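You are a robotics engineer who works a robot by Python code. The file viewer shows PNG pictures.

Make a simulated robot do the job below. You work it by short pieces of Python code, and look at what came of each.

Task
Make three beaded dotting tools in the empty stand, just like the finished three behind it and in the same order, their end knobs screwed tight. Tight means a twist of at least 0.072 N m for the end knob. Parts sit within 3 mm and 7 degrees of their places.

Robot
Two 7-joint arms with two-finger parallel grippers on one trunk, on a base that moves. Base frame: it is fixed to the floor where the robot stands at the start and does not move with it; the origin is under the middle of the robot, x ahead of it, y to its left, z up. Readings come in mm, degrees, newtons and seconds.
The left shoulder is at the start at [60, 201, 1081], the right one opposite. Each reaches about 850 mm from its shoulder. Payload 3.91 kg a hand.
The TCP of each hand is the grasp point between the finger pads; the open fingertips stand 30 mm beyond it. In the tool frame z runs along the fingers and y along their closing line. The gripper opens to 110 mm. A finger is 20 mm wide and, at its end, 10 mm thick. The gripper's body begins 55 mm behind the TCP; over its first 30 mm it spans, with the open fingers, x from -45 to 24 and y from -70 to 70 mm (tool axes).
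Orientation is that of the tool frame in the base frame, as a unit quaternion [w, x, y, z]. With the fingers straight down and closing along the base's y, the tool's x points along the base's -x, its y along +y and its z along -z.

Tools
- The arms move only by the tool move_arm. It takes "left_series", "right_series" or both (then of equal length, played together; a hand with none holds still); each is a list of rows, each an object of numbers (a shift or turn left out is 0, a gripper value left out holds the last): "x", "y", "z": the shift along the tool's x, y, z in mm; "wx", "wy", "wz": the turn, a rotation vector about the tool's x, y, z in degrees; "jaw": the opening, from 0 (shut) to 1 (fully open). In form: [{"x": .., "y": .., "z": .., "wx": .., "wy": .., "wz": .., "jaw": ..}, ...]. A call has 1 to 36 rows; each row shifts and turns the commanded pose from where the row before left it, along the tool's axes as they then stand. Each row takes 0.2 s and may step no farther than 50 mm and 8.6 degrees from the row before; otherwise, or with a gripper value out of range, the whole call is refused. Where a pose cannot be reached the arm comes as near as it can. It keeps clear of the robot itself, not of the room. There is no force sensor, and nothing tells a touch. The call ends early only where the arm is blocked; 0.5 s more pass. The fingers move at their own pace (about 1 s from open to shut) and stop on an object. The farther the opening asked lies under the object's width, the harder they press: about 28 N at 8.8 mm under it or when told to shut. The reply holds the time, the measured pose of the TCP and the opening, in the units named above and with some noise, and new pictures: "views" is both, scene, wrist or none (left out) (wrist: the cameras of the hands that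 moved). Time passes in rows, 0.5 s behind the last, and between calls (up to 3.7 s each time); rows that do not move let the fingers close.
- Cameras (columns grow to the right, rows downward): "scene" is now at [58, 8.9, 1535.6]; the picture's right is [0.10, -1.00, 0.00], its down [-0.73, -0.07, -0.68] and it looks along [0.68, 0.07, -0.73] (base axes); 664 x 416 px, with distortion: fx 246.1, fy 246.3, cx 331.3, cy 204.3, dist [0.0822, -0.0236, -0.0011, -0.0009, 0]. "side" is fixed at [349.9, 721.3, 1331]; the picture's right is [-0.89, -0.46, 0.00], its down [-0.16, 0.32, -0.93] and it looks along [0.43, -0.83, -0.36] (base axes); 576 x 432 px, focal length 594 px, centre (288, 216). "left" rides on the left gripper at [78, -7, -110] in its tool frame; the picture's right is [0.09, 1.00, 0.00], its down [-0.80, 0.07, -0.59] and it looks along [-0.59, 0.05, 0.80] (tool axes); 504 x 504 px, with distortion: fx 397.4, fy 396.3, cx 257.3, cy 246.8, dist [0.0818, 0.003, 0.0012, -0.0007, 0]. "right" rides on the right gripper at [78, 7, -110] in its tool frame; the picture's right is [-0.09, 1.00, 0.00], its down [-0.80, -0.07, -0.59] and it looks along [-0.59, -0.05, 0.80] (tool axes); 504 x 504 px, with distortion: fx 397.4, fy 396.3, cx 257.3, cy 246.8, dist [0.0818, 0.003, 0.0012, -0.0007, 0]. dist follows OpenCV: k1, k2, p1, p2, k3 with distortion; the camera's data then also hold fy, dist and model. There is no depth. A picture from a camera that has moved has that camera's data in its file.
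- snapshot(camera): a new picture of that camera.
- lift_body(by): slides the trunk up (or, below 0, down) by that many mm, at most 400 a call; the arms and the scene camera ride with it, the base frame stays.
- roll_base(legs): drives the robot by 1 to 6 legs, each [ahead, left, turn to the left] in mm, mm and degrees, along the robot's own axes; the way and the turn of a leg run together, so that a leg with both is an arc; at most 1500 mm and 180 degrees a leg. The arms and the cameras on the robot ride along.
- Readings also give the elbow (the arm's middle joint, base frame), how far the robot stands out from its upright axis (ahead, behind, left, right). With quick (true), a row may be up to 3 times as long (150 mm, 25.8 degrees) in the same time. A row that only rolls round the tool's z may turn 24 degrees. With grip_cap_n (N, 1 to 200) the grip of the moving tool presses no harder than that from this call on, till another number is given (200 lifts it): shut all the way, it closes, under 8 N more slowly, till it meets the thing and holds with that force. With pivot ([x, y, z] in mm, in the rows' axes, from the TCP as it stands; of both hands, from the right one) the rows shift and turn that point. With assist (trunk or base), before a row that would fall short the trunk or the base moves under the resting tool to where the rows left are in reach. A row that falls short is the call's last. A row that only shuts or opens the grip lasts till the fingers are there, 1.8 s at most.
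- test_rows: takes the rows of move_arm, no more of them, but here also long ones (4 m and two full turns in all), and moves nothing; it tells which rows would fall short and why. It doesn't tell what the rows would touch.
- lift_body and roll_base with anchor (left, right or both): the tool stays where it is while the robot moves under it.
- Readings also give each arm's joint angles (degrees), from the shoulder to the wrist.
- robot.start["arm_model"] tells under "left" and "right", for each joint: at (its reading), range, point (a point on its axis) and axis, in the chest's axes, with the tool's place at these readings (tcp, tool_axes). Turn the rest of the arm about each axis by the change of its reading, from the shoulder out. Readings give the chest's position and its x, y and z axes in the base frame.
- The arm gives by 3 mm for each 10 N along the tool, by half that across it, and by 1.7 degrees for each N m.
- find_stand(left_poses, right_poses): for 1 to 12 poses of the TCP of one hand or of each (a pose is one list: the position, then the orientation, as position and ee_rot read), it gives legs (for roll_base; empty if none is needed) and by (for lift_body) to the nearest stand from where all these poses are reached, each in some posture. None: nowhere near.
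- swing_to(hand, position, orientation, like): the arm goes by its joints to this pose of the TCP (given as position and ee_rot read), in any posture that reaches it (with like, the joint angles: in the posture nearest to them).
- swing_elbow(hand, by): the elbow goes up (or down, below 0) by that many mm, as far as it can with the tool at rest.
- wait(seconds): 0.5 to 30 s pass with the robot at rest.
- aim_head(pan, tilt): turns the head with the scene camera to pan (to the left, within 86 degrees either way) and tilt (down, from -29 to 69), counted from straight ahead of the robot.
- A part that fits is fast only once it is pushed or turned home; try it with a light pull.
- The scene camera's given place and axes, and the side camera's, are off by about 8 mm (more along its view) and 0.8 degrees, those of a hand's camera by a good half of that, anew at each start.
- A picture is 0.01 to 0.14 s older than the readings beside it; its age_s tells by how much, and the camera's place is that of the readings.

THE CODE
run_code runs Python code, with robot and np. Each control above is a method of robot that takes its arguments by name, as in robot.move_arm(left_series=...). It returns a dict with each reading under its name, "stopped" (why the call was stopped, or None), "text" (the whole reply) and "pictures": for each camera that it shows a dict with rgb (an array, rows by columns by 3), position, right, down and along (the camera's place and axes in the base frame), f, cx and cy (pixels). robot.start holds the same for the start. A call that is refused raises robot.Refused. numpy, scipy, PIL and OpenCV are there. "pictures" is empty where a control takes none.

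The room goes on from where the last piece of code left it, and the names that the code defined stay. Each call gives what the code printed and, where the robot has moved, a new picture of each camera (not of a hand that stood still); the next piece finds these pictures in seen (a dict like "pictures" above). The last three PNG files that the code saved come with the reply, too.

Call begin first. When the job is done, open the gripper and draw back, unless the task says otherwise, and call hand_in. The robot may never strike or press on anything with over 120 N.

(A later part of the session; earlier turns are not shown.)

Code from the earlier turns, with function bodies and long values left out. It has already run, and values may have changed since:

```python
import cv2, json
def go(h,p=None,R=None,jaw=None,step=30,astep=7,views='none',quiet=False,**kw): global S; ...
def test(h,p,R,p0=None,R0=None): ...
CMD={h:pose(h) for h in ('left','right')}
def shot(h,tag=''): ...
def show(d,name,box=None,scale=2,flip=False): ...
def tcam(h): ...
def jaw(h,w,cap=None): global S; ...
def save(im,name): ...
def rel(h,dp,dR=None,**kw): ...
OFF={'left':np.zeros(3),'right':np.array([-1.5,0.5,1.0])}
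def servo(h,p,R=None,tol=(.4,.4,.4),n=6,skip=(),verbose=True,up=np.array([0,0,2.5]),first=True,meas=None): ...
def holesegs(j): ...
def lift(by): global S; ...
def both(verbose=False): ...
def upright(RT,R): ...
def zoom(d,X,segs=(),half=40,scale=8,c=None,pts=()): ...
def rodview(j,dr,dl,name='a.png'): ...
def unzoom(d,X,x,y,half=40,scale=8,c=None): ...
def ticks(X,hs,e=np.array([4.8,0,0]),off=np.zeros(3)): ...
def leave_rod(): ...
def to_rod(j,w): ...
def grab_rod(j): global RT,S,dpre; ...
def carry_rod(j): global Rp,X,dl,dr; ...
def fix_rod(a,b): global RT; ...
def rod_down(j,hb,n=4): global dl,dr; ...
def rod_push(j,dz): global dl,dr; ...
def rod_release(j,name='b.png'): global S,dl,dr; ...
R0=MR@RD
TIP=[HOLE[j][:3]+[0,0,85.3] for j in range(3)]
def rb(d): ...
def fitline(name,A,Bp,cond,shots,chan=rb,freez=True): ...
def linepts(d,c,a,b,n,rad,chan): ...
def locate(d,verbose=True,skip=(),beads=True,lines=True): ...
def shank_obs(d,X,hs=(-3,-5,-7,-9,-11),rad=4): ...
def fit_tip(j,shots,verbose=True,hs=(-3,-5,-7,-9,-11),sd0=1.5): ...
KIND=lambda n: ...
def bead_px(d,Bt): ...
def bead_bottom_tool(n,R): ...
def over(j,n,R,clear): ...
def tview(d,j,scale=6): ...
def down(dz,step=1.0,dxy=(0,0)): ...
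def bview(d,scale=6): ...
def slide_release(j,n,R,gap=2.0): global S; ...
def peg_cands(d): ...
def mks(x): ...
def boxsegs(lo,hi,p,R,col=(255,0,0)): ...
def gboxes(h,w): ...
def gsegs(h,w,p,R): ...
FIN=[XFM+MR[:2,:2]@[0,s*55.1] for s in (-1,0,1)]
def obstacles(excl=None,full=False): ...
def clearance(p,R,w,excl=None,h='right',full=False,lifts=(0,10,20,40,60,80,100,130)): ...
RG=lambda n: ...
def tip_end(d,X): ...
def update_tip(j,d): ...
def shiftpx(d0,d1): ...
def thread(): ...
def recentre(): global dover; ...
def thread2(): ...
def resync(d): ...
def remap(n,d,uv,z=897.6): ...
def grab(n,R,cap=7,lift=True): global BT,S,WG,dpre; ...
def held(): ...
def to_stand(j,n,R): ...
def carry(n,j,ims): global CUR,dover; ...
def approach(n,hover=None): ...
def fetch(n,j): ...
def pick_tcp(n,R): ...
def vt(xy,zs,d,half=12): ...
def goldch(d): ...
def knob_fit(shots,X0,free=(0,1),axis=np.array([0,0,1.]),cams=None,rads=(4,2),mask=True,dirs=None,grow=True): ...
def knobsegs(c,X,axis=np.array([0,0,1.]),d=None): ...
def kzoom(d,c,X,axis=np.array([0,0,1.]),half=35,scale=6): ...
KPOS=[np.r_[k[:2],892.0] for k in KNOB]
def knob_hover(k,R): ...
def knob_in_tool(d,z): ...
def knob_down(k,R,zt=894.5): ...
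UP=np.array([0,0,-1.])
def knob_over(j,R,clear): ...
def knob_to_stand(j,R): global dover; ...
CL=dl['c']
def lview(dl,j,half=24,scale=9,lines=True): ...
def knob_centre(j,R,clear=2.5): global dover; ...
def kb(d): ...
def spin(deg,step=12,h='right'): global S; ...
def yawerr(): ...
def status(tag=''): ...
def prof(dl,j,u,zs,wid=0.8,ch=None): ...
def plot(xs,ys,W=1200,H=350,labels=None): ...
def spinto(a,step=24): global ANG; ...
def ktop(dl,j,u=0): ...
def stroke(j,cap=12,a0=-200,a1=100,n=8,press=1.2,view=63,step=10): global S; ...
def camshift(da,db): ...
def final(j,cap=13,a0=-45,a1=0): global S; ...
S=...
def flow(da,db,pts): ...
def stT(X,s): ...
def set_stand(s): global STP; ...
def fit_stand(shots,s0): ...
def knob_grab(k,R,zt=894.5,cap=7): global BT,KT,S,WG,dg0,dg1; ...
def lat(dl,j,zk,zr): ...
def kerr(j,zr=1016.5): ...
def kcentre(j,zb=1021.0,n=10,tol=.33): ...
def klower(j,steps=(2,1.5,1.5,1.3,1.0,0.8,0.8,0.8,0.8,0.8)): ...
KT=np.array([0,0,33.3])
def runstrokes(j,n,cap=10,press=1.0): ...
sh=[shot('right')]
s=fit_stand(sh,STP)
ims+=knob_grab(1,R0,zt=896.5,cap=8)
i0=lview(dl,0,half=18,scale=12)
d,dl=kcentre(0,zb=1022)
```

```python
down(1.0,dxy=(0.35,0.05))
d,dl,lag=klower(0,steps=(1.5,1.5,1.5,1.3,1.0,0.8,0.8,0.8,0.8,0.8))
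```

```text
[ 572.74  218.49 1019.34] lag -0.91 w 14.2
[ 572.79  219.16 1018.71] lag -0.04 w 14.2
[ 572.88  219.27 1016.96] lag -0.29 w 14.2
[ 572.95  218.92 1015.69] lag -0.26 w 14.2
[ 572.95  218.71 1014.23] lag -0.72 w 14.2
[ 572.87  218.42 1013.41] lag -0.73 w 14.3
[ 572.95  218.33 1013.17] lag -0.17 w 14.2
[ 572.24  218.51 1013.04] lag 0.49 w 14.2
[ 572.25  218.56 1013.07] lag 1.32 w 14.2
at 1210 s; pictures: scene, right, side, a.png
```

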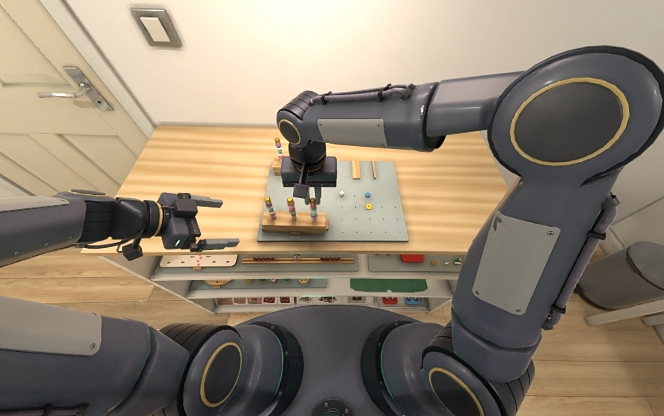

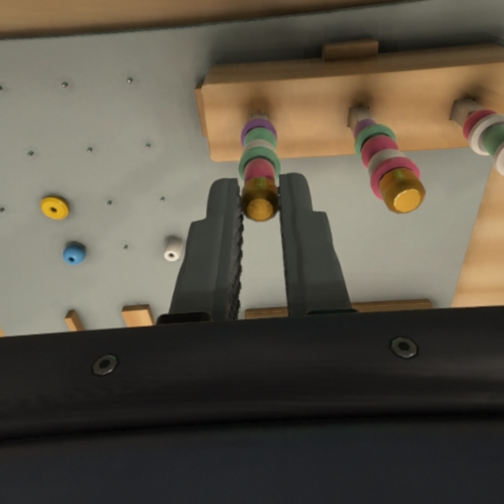

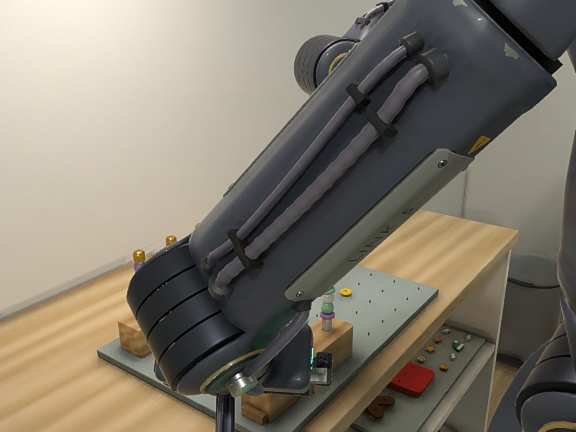

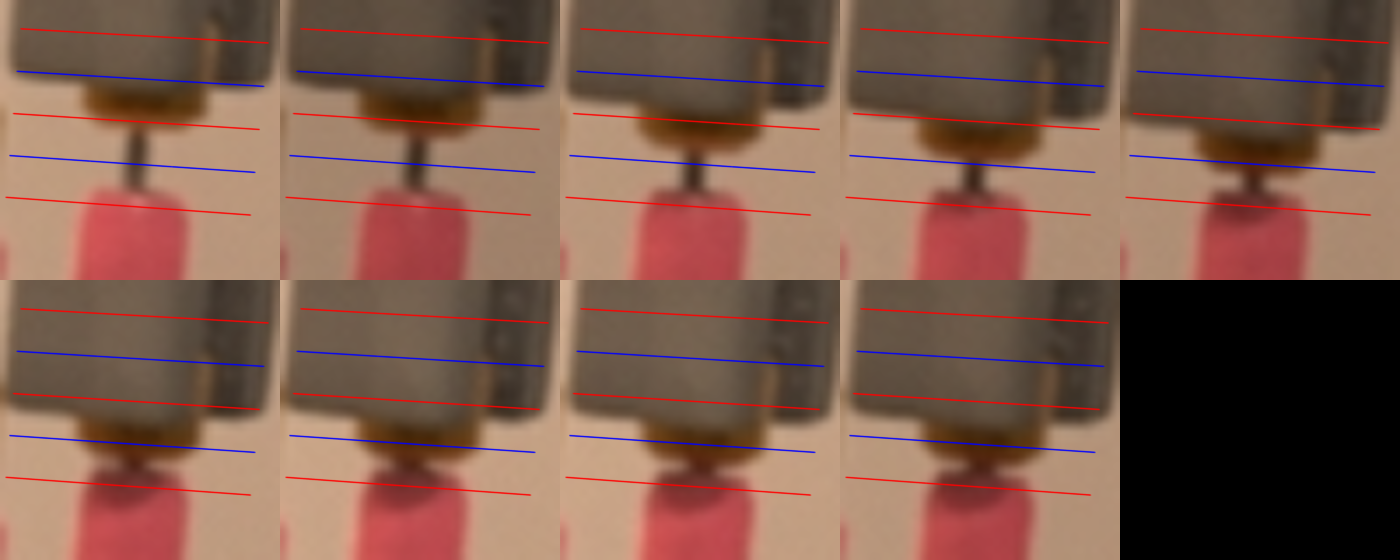

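```python
rel('right',[0.4,0,0.3]); d,dl=status('centred')
spinto(68,10); d,dl=status('68'); print(ktop(dl,0)); i1=lview(dl,0,half=18,scale=11)
spinto(100,10); rel('right',[0,0,1.8]); jaw('right',22); spinto(68); d,dl=status('open'); print(ktop(dl,0)); i2=lview(dl,0,half=18,scale=11)
spinto(0); d=shot('right'); locate(d); OFF['right']=CMD['right'][0]-d['true'][0]
d=servo('right',np.r_[TIP[0][:2],1046.3],tol=(.5,.5,.8),n=5,up=np.array([0,0,1.5])); KT=np.array([0,0,33.3]); dl=shot('left')
save(np.hstack([i1,i2,lview(dl,0,half=18,scale=11)]),'a.png')
```

```text
centred kb [ 573.22  218.42 1012.61] true-cmd [-0.28 -0.74  1.02] sd [0.14 0.25 0.17] w 14.3 rot [-0.02 -0.23 -0.16] j7 55.5
68 kb [ 573.51  218.4  1012.41] true-cmd [ 0.48 -0.24  0.82] sd [0.16 0.21 0.28] w 14.3 rot [ 0.09 -0.07 -0.43] j7 115.6
[1027.45 1022.25]
open kb [ 573.56  217.43 1012.83] true-cmd [ 0.58 -1.18 -0.56] sd [0.15 0.24 0.32] w 22.1 rot [ 0.34 -0.13 -0.52] j7 115.9
[1027.42 1022.21]
loc 902 right n 2 [8, 10] x [-0.28  0.12  0.72  0.04  0.01 -0.03] sd [0.14 0.25 0.17] rms 0.45 true-cmd [ 0.85 -0.94 -0.03]
 servo 903 err [ 0.58 -1.18  0.71] rot [-0.19  0.01  0.4 ] sd [0.14 0.25 0.17]
 servo 904 err [ 0.56  0.81 -0.67] rot [-0.15  0.08  0.41] sd [0.14 0.25 0.17]
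 servo 905 err [-0.48  0.51  0.31] rot [-0.2   0.07  0.41] sd [0.14 0.25 0.16]
 servo 906 err [ 0.88  0.6  -0.57] rot [-0.14  0.07  0.43] sd [0.14 0.25 0.17]
 servo 907 err [-0.21  0.87 -0.11] rot [-0.19  0.05  0.42] sd [0.14 0.25 0.17]
 servo 908 err [-0.39  0.47 -0.41] rot [-0.16  0.09  0.44] sd [0.14 0.25 0.17]
at 1222 s; pictures: scene, right, side, a.png
```

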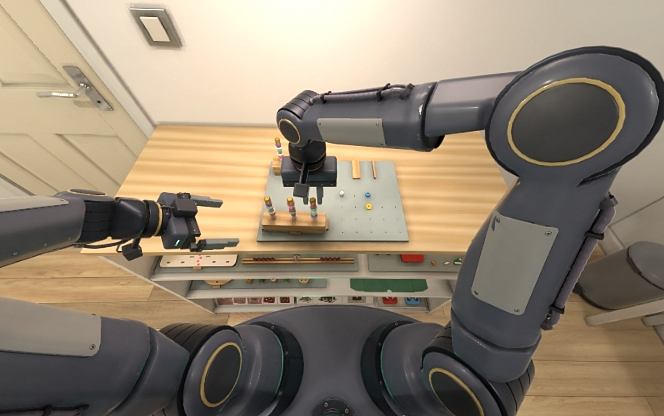

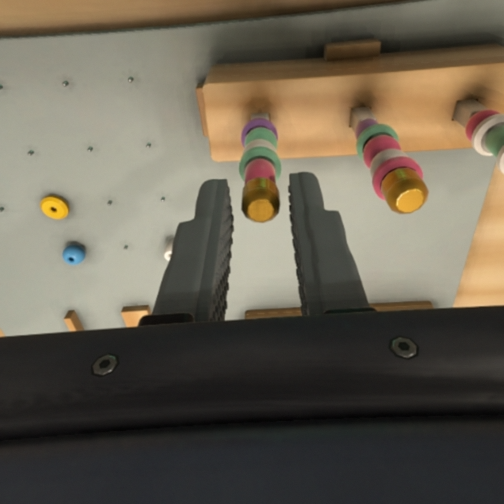

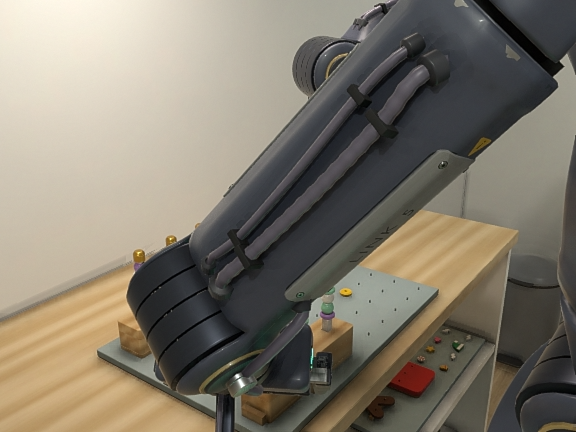

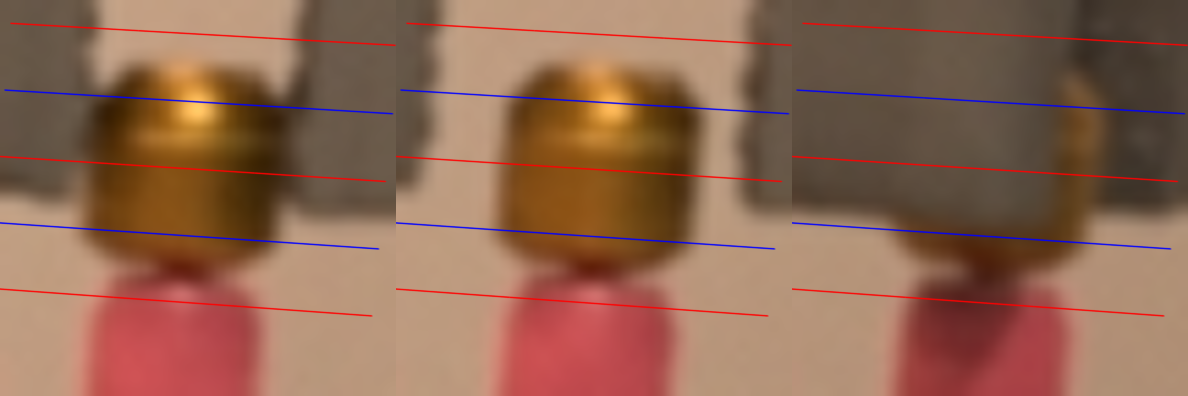

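```python
runstrokes(0,4)
```

```text
widths [14.5, 14.5, 14.5, 14.5]
open kb [ 572.85  218.36 1012.21] true-cmd [ 0.42 -0.92 -1.04] sd [0.13 0.22 0.28] w 22.4 rot [ 0.02 -0.16 -0.43] j7 111.7
top [1026.98 1021.64]
widths [14.1, 14.1, 14.1, 14.1]
open kb [ 572.13  218.63 1013.44] true-cmd [-0.42 -0.61  0.19] sd [0.13 0.22 0.28] w 22.3 rot [ 0.14 -0.39 -0.43] j7 111.5
top [1026.59 1021.24]
widths [14.1, 14.1, 14.1, 14.1]
open kb [ 572.68  218.73 1012.77] true-cmd [ 0.23 -0.58 -0.48] sd [0.16 0.22 0.32] w 22.2 rot [ 0.12 -0.23 -0.68] j7 111.8
top [1026.18 1020.7 ]
widths [14.6, 14.6, 14.6, 14.1]
open kb [ 572.47  218.66 1013.29] true-cmd [-0.04 -0.79  0.05] sd [0.16 0.22 0.33] w 22.1 rot [-0.09  0.07 -0.68] j7 111.1
top [1025.96 1020.51]
at 1279 s; pictures: scene, right, side, b.png, a.png, c.png
```

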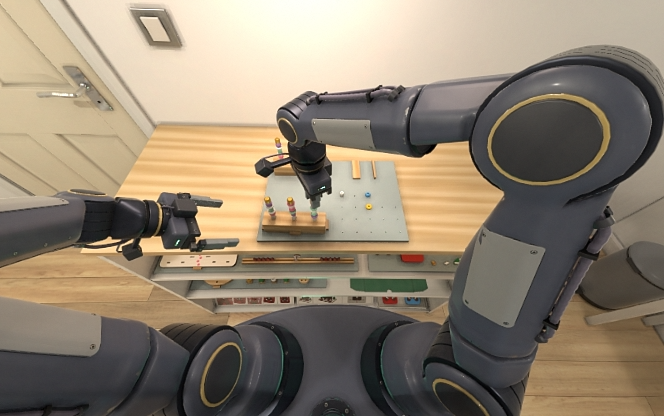

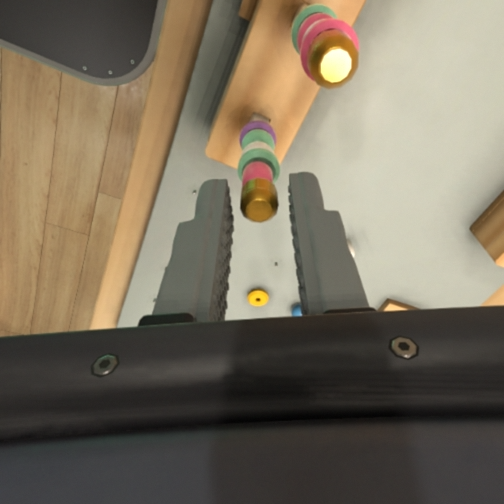

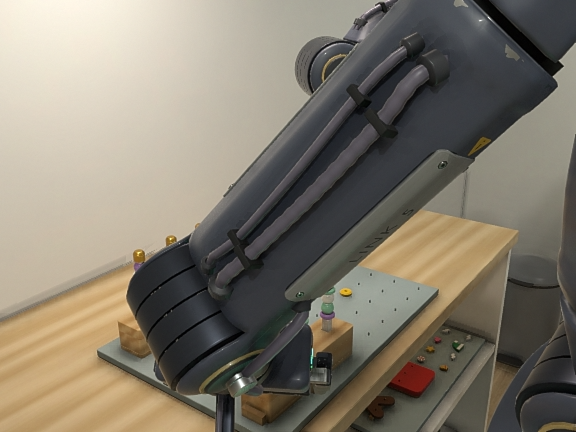

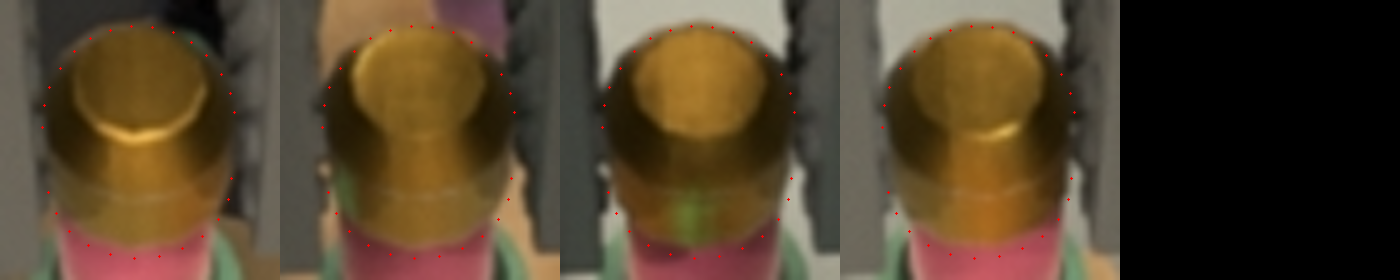

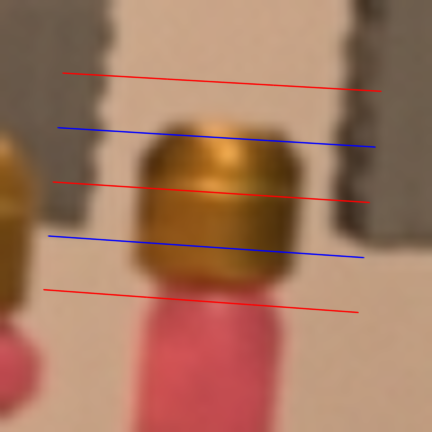

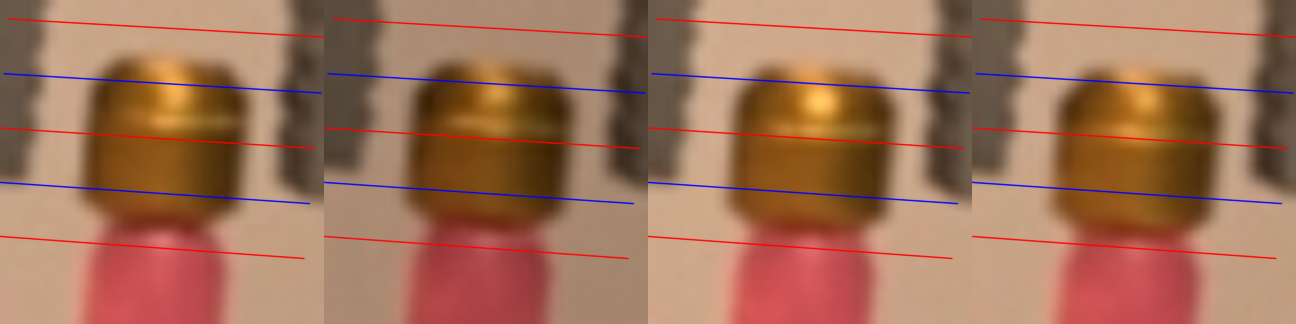

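```python
ds=stroke(0,cap=13,a0=-90,a1=70,n=14,press=0.5,view=68)
```

```text
widths [13.9, 14.2, 14.2, 14.1, 13.8, 13.8, 13.9, 13.9, 13.9, 13.9, 13.9, 14.2, 14.2, 14.2, 14.2]
open kb [ 571.93  218.23 1013.14] true-cmd [-0.45 -1.13 -0.1 ] sd [0.16 0.25 0.34] w 22.3 rot [ 0.25 -0.05 -0.52] j7 116.1
top [1025.76 1020.12]
at 1295 s; pictures: scene, right, side, b.png, a.png
```

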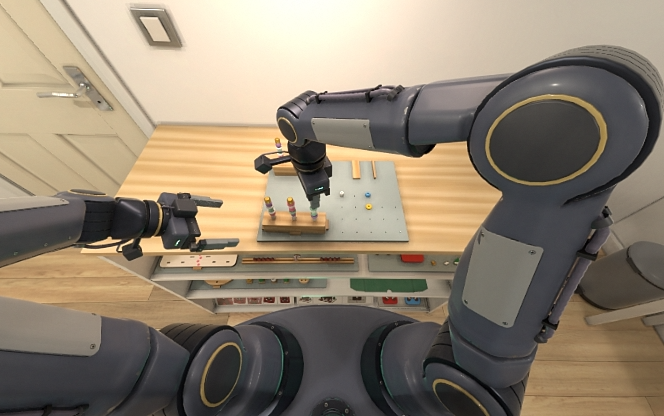

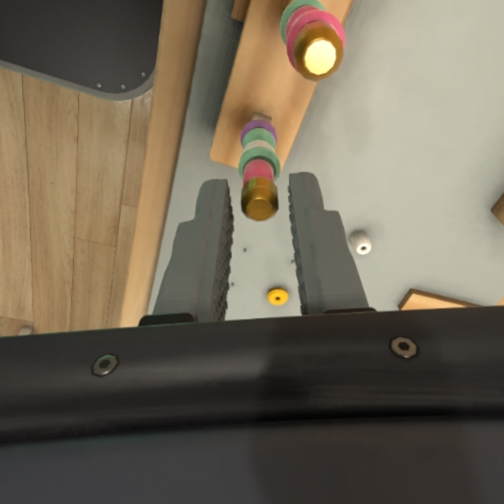

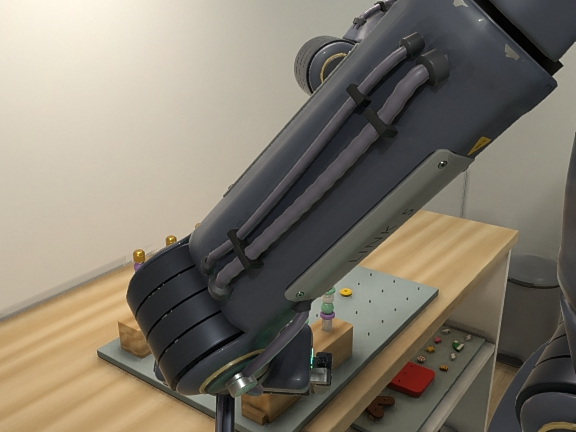

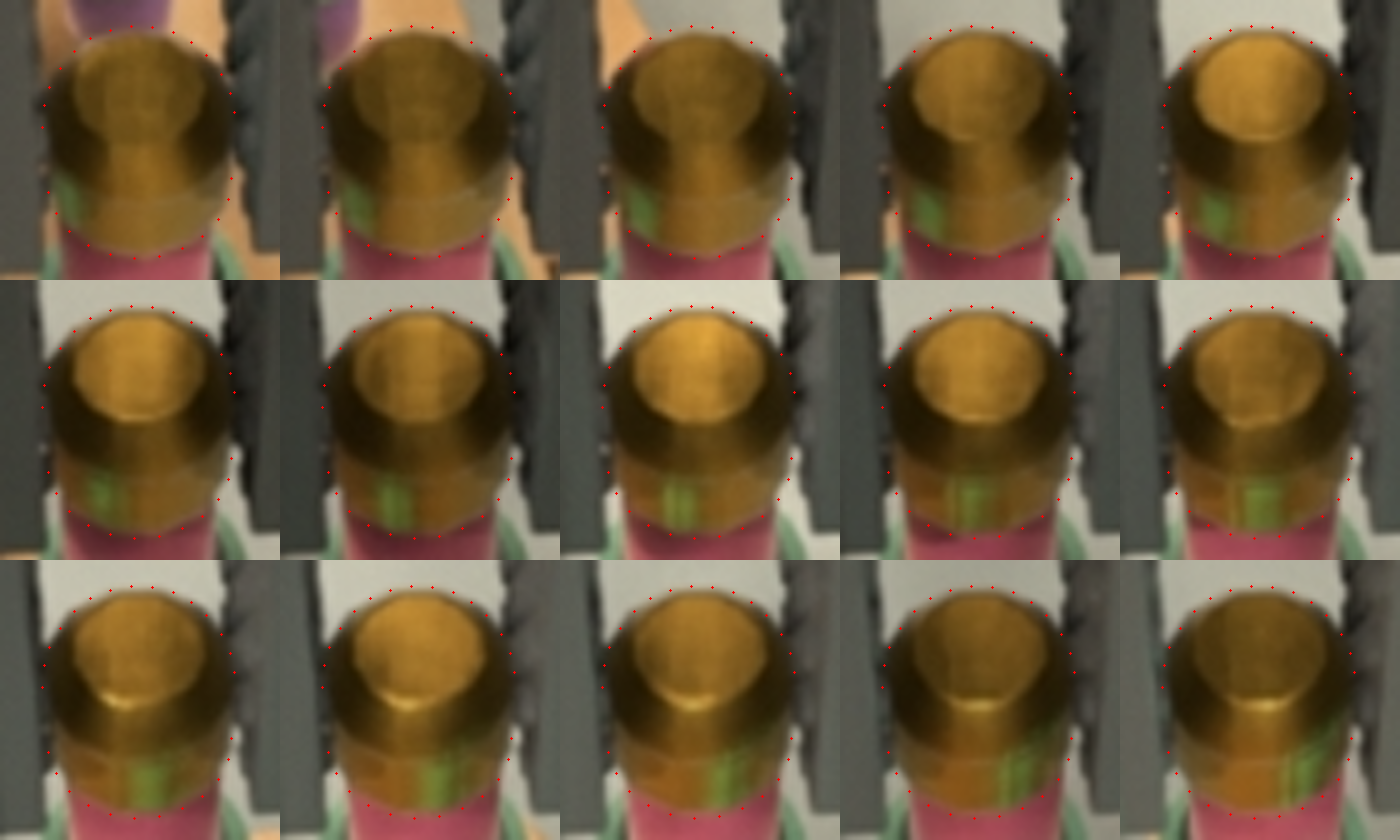

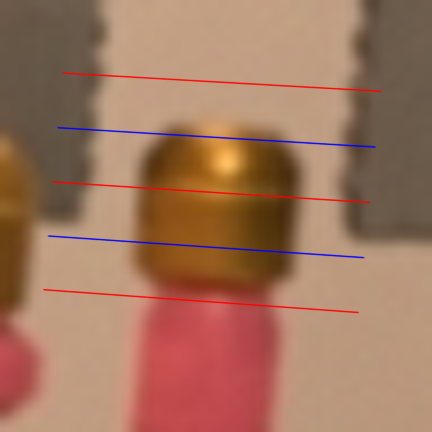

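```python
dA,dB,dC=final(0,cap=16,a0=-50)
dA2,dB2,dC2=final(0,cap=16,a0=-45)
save(np.hstack([kzoom(x,tcam('right'),KT,UP,half=28,scale=8) for x in (dA,dC,dC2)]),'a.png')
spinto(68); dl=shot('left'); print(ktop(dl,0)); spinto(0)
```

```text
widths [14.6, 14.6, 14.6, 13.9, 14.0, 13.9] yaw loaded [ 0.34 -0.03 -0.62] free [ 0.35  0.09 -0.73] j7 55.2 55.2 cam rot B->C (np.float64(-0.03741193921818617), array([ 0.69, -0.53], dtype=float32), 57) A->C (np.float64(0.15478664016716023), array([1.51, 0.75], dtype=float32), 49)
widths [14.1, 14.1, 14.1, 14.1, 14.1, 14.1] yaw loaded [ 0.22 -0.13 -0.73] free [ 0.33 -0.14 -0.39] j7 55.1 55.6 cam rot B->C (np.float64(-0.5249297784450631), array([1.36, 0.1 ], dtype=float32), 52) A->C (np.float64(-0.4035986759931374), array([ 0.02, -0.54], dtype=float32), 45)
[1025.7  1022.69]
at 1317 s; pictures: scene, right, side, b.png, a.png
```

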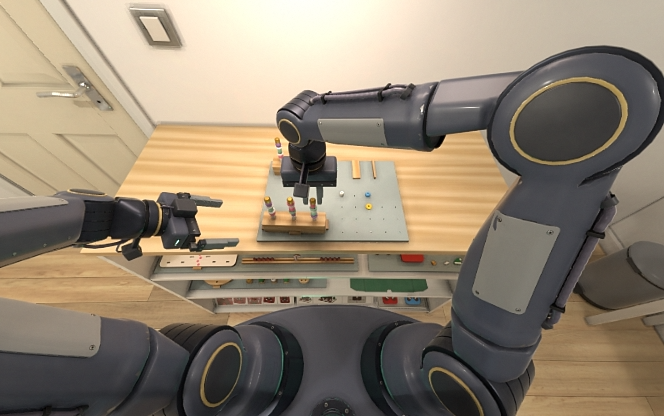

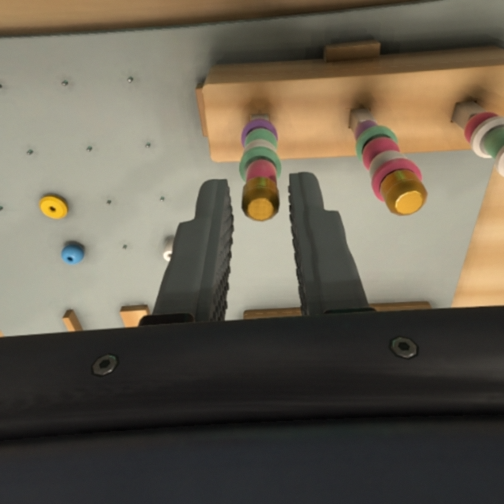

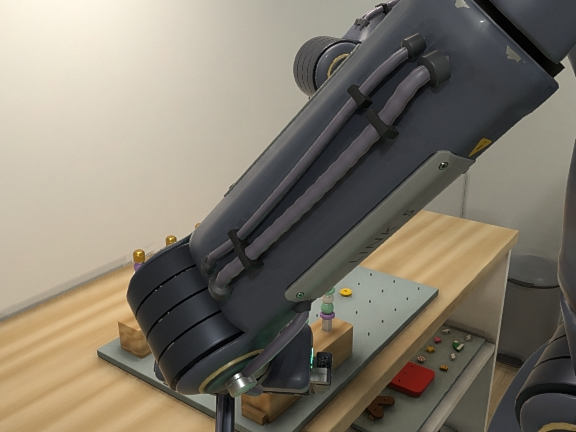

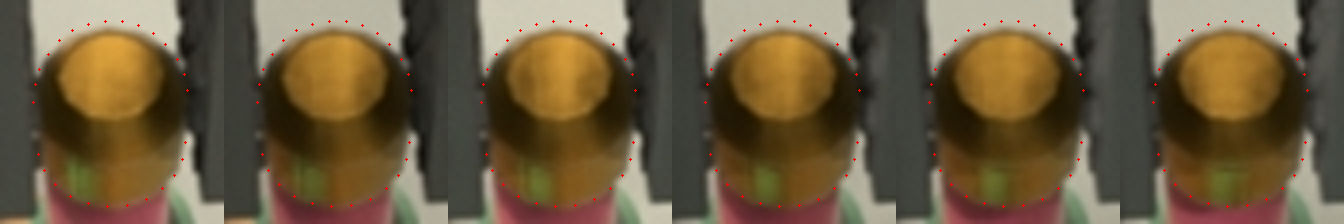

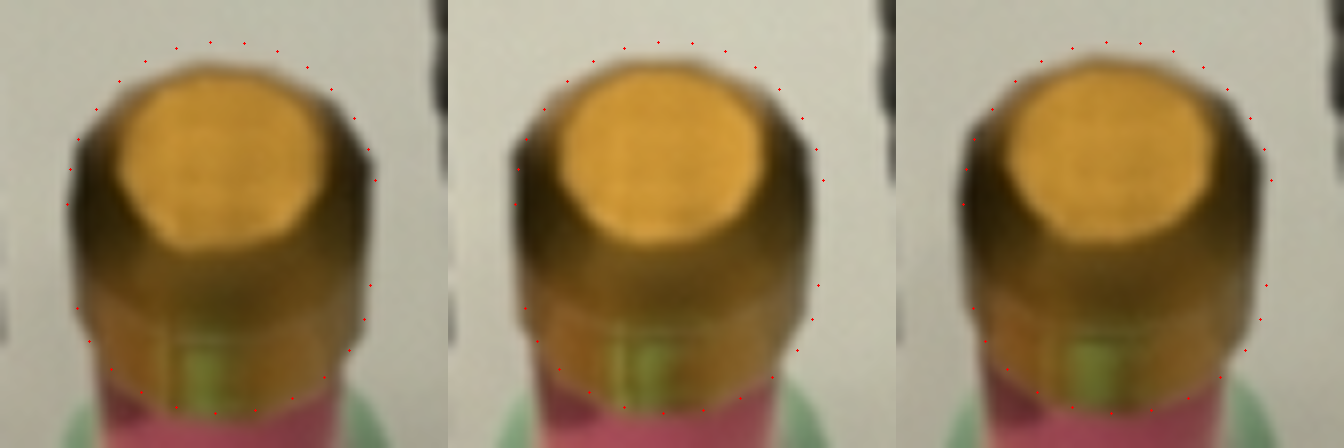

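```python
rel('right',[0,0,40]); d=shot('right'); locate(d); resync(d)
go('right',[560,60,1120],R0,quiet=True)
lnew=shot('left'); print(FIN, CMD['left'][0])
sh=np.r_[np.array(FIN[2])[:2]-TIP[2][:2],0]; pL=CMD['left'][0].copy(); print(sh)
print(test('left',pL+sh,CMD['left'][1]))
save(np.hstack([lnew['rgb'],d['rgb']]),'a.png')
```

```text
loc 972 right n 2 [11, 1, 11, 5] x [-0.06  0.28  0.43 -0.01 -0.    0.03] sd [0.16 0.23 0.17] rms 0.56 true-cmd [-0.31 -0.27  1.28]
[array([784.87, 217.1 ]), array([785.3, 272.2]), array([785.73, 327.3 ])] [ 515.  435. 1020.]
[209.27  -1.63   0.  ]
every row is in reach
at 1320 s; pictures: scene, right, side, a.png
```

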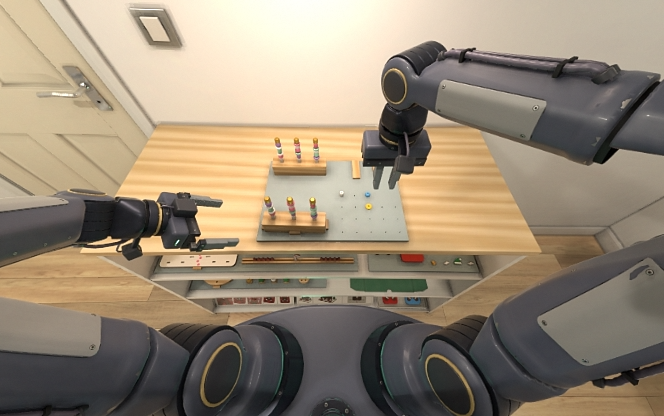

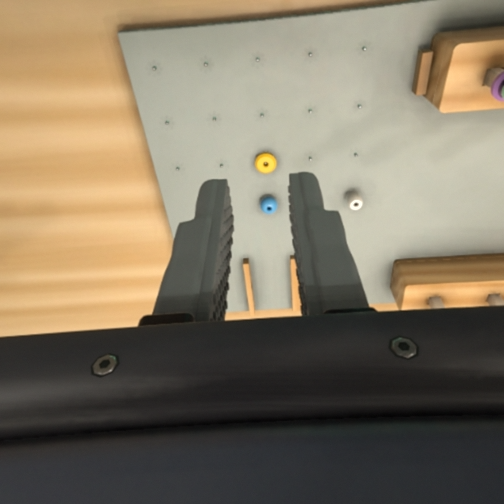

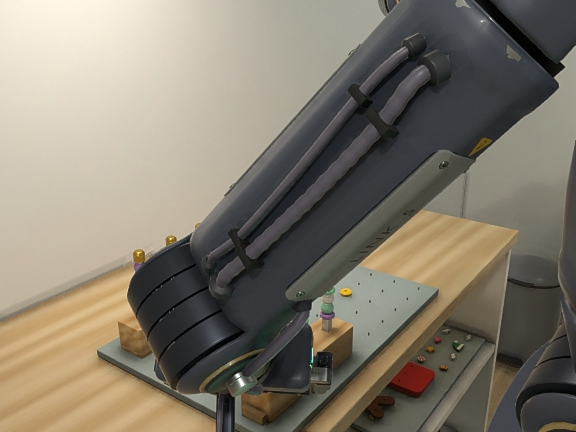

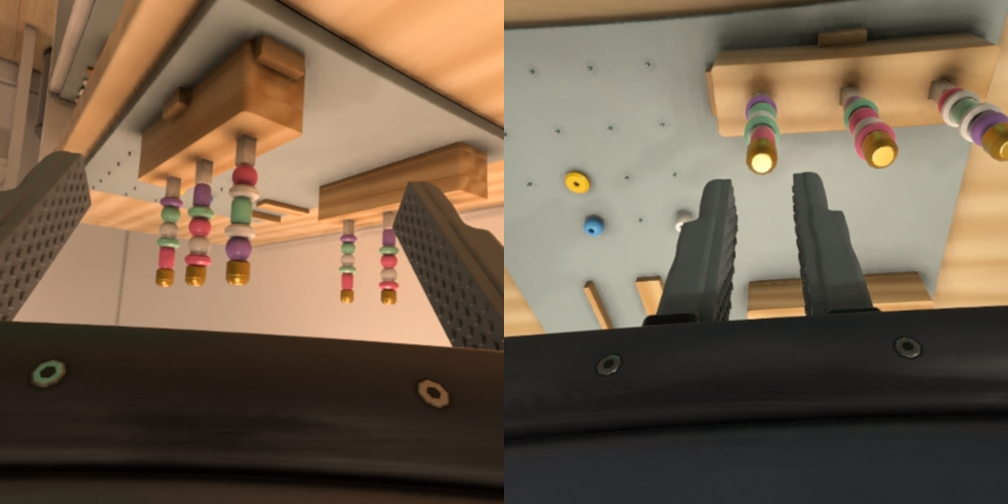

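```python
print(S['left_elbow'] if 'left_elbow' in S else [k for k in S if 'elbow' in k])
go('left',pL+sh,step=20); lmod=shot('left')
crop=lambda x:cv2.resize(x['rgb'][120:305,140:280],None,fx=4.5,fy=4.5,interpolation=cv2.INTER_CUBIC)[::-1,::-1]
save(np.hstack([crop(lnew),crop(lmod)]),'a.png')
```

```text
[319.0, 444.2, 1399.6]
left p [ 725.1   433.57 1021.  ] err [0.83 0.2  1.  ] rot [ 0.2  -0.19 -0.09] w 110.0 q [-4.9, 32.4, -34.9, 90.9, 53.3, 60.8, -115.1] stopped: None
at 1324 s; pictures: scene, left, side, a.png
```

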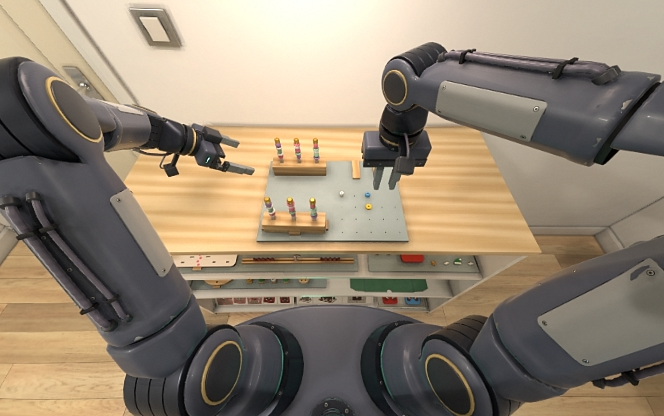

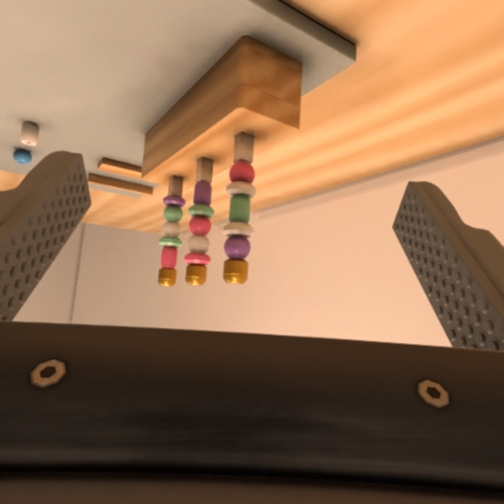

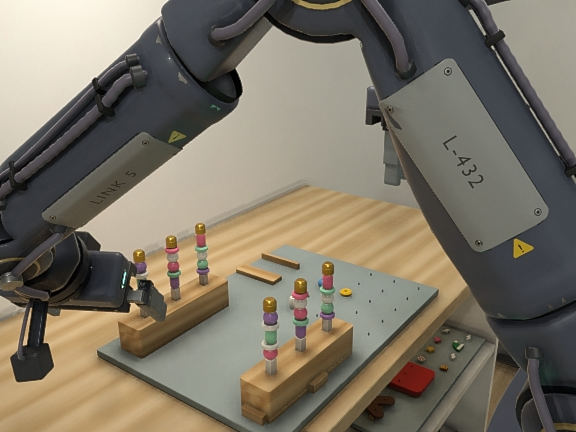

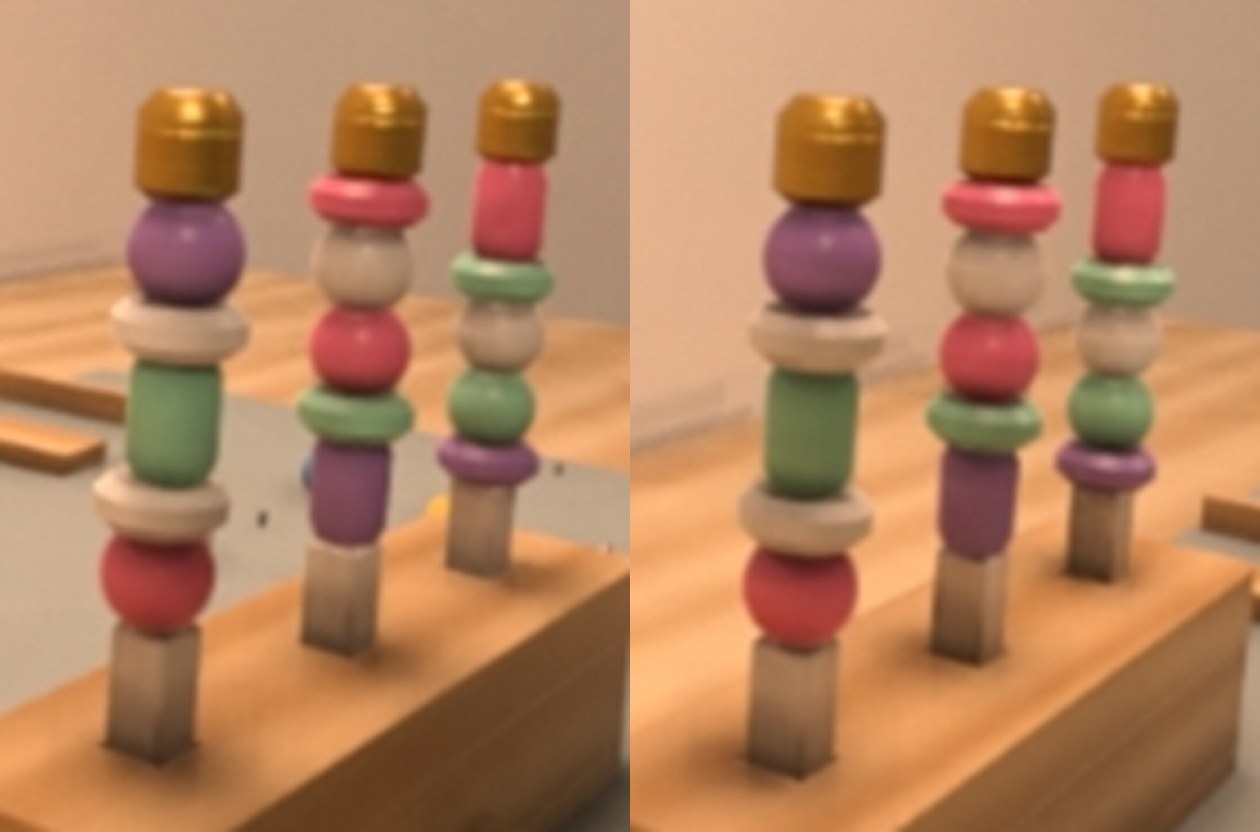

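```python
go('left',pL+[0,20,60],step=25,quiet=True)
print(test('left',[430,470,1130],CMD['left'][1]), test('right',[470,-40,1160],R0))
go('left',[430,470,1130],step=25)
go('right',[470,-40,1160],R0,jaw=1.0,step=25)
S=robot.wait(seconds=2)
sc=robot.snapshot(camera='scene')['pictures']['scene']; sd_=robot.snapshot(camera='side')['pictures']['side']
show(sc['rgb'],'a.png',box=(240,120,430,255),scale=6)
print(S['right_width'],S['left_width'])
```

```text
every row is in reach every row is in reach
left p [ 430.34  469.6  1130.2 ] err [ 0.34 -0.4   0.2 ] rot [ 0.22 -0.43  0.2 ] w 110.0 q [-4.4, -30.0, -34.3, 122.0, 11.5, 73.4, -94.0] stopped: None
right p [ 473.31  -40.15 1159.6 ] err [ 3.31 -0.15 -0.4 ] rot [ 0.02 -0.23  0.5 ] w 109.9 q [-15.7, -10.0, 4.0, 111.5, -18.3, 85.5, 22.1] stopped: None
109.9 110.0
at 1332 s; pictures: scene, right, left, side, a.png
```

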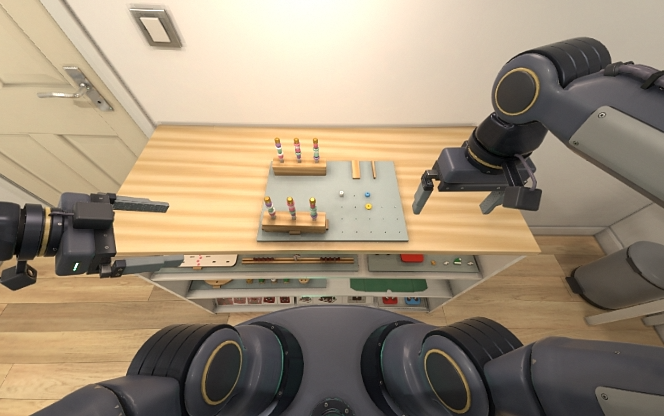

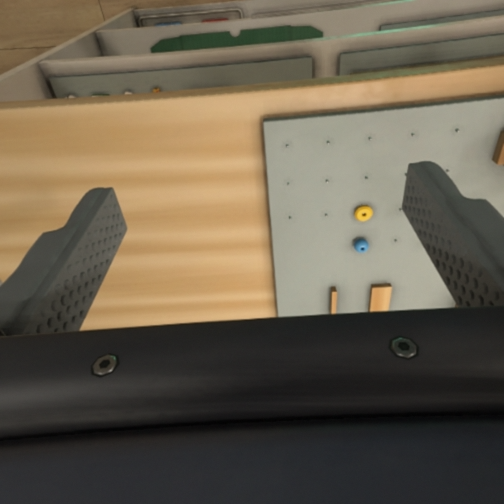

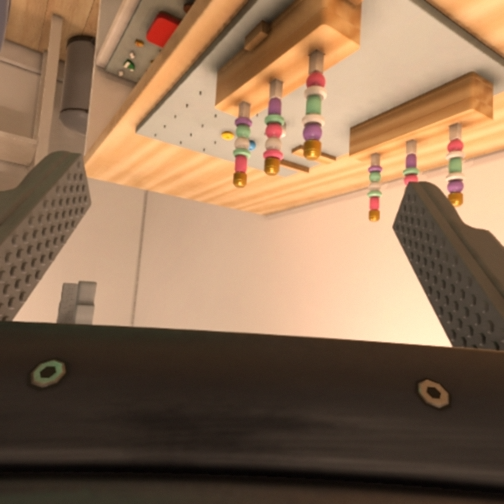

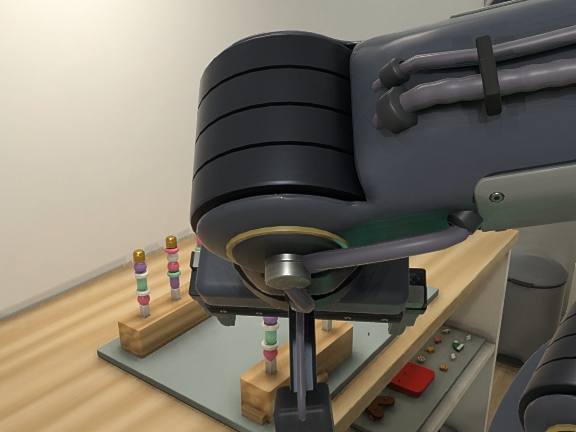

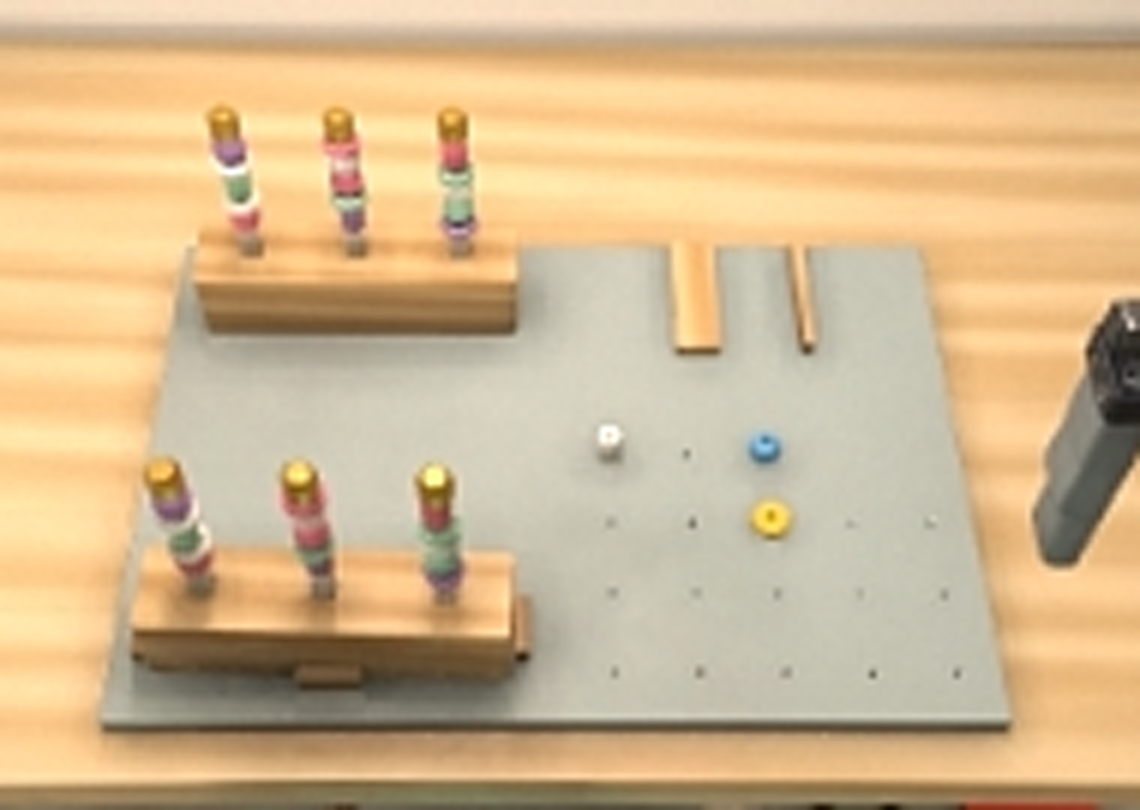

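Request:
hand_in()

```text
Handed in.
```

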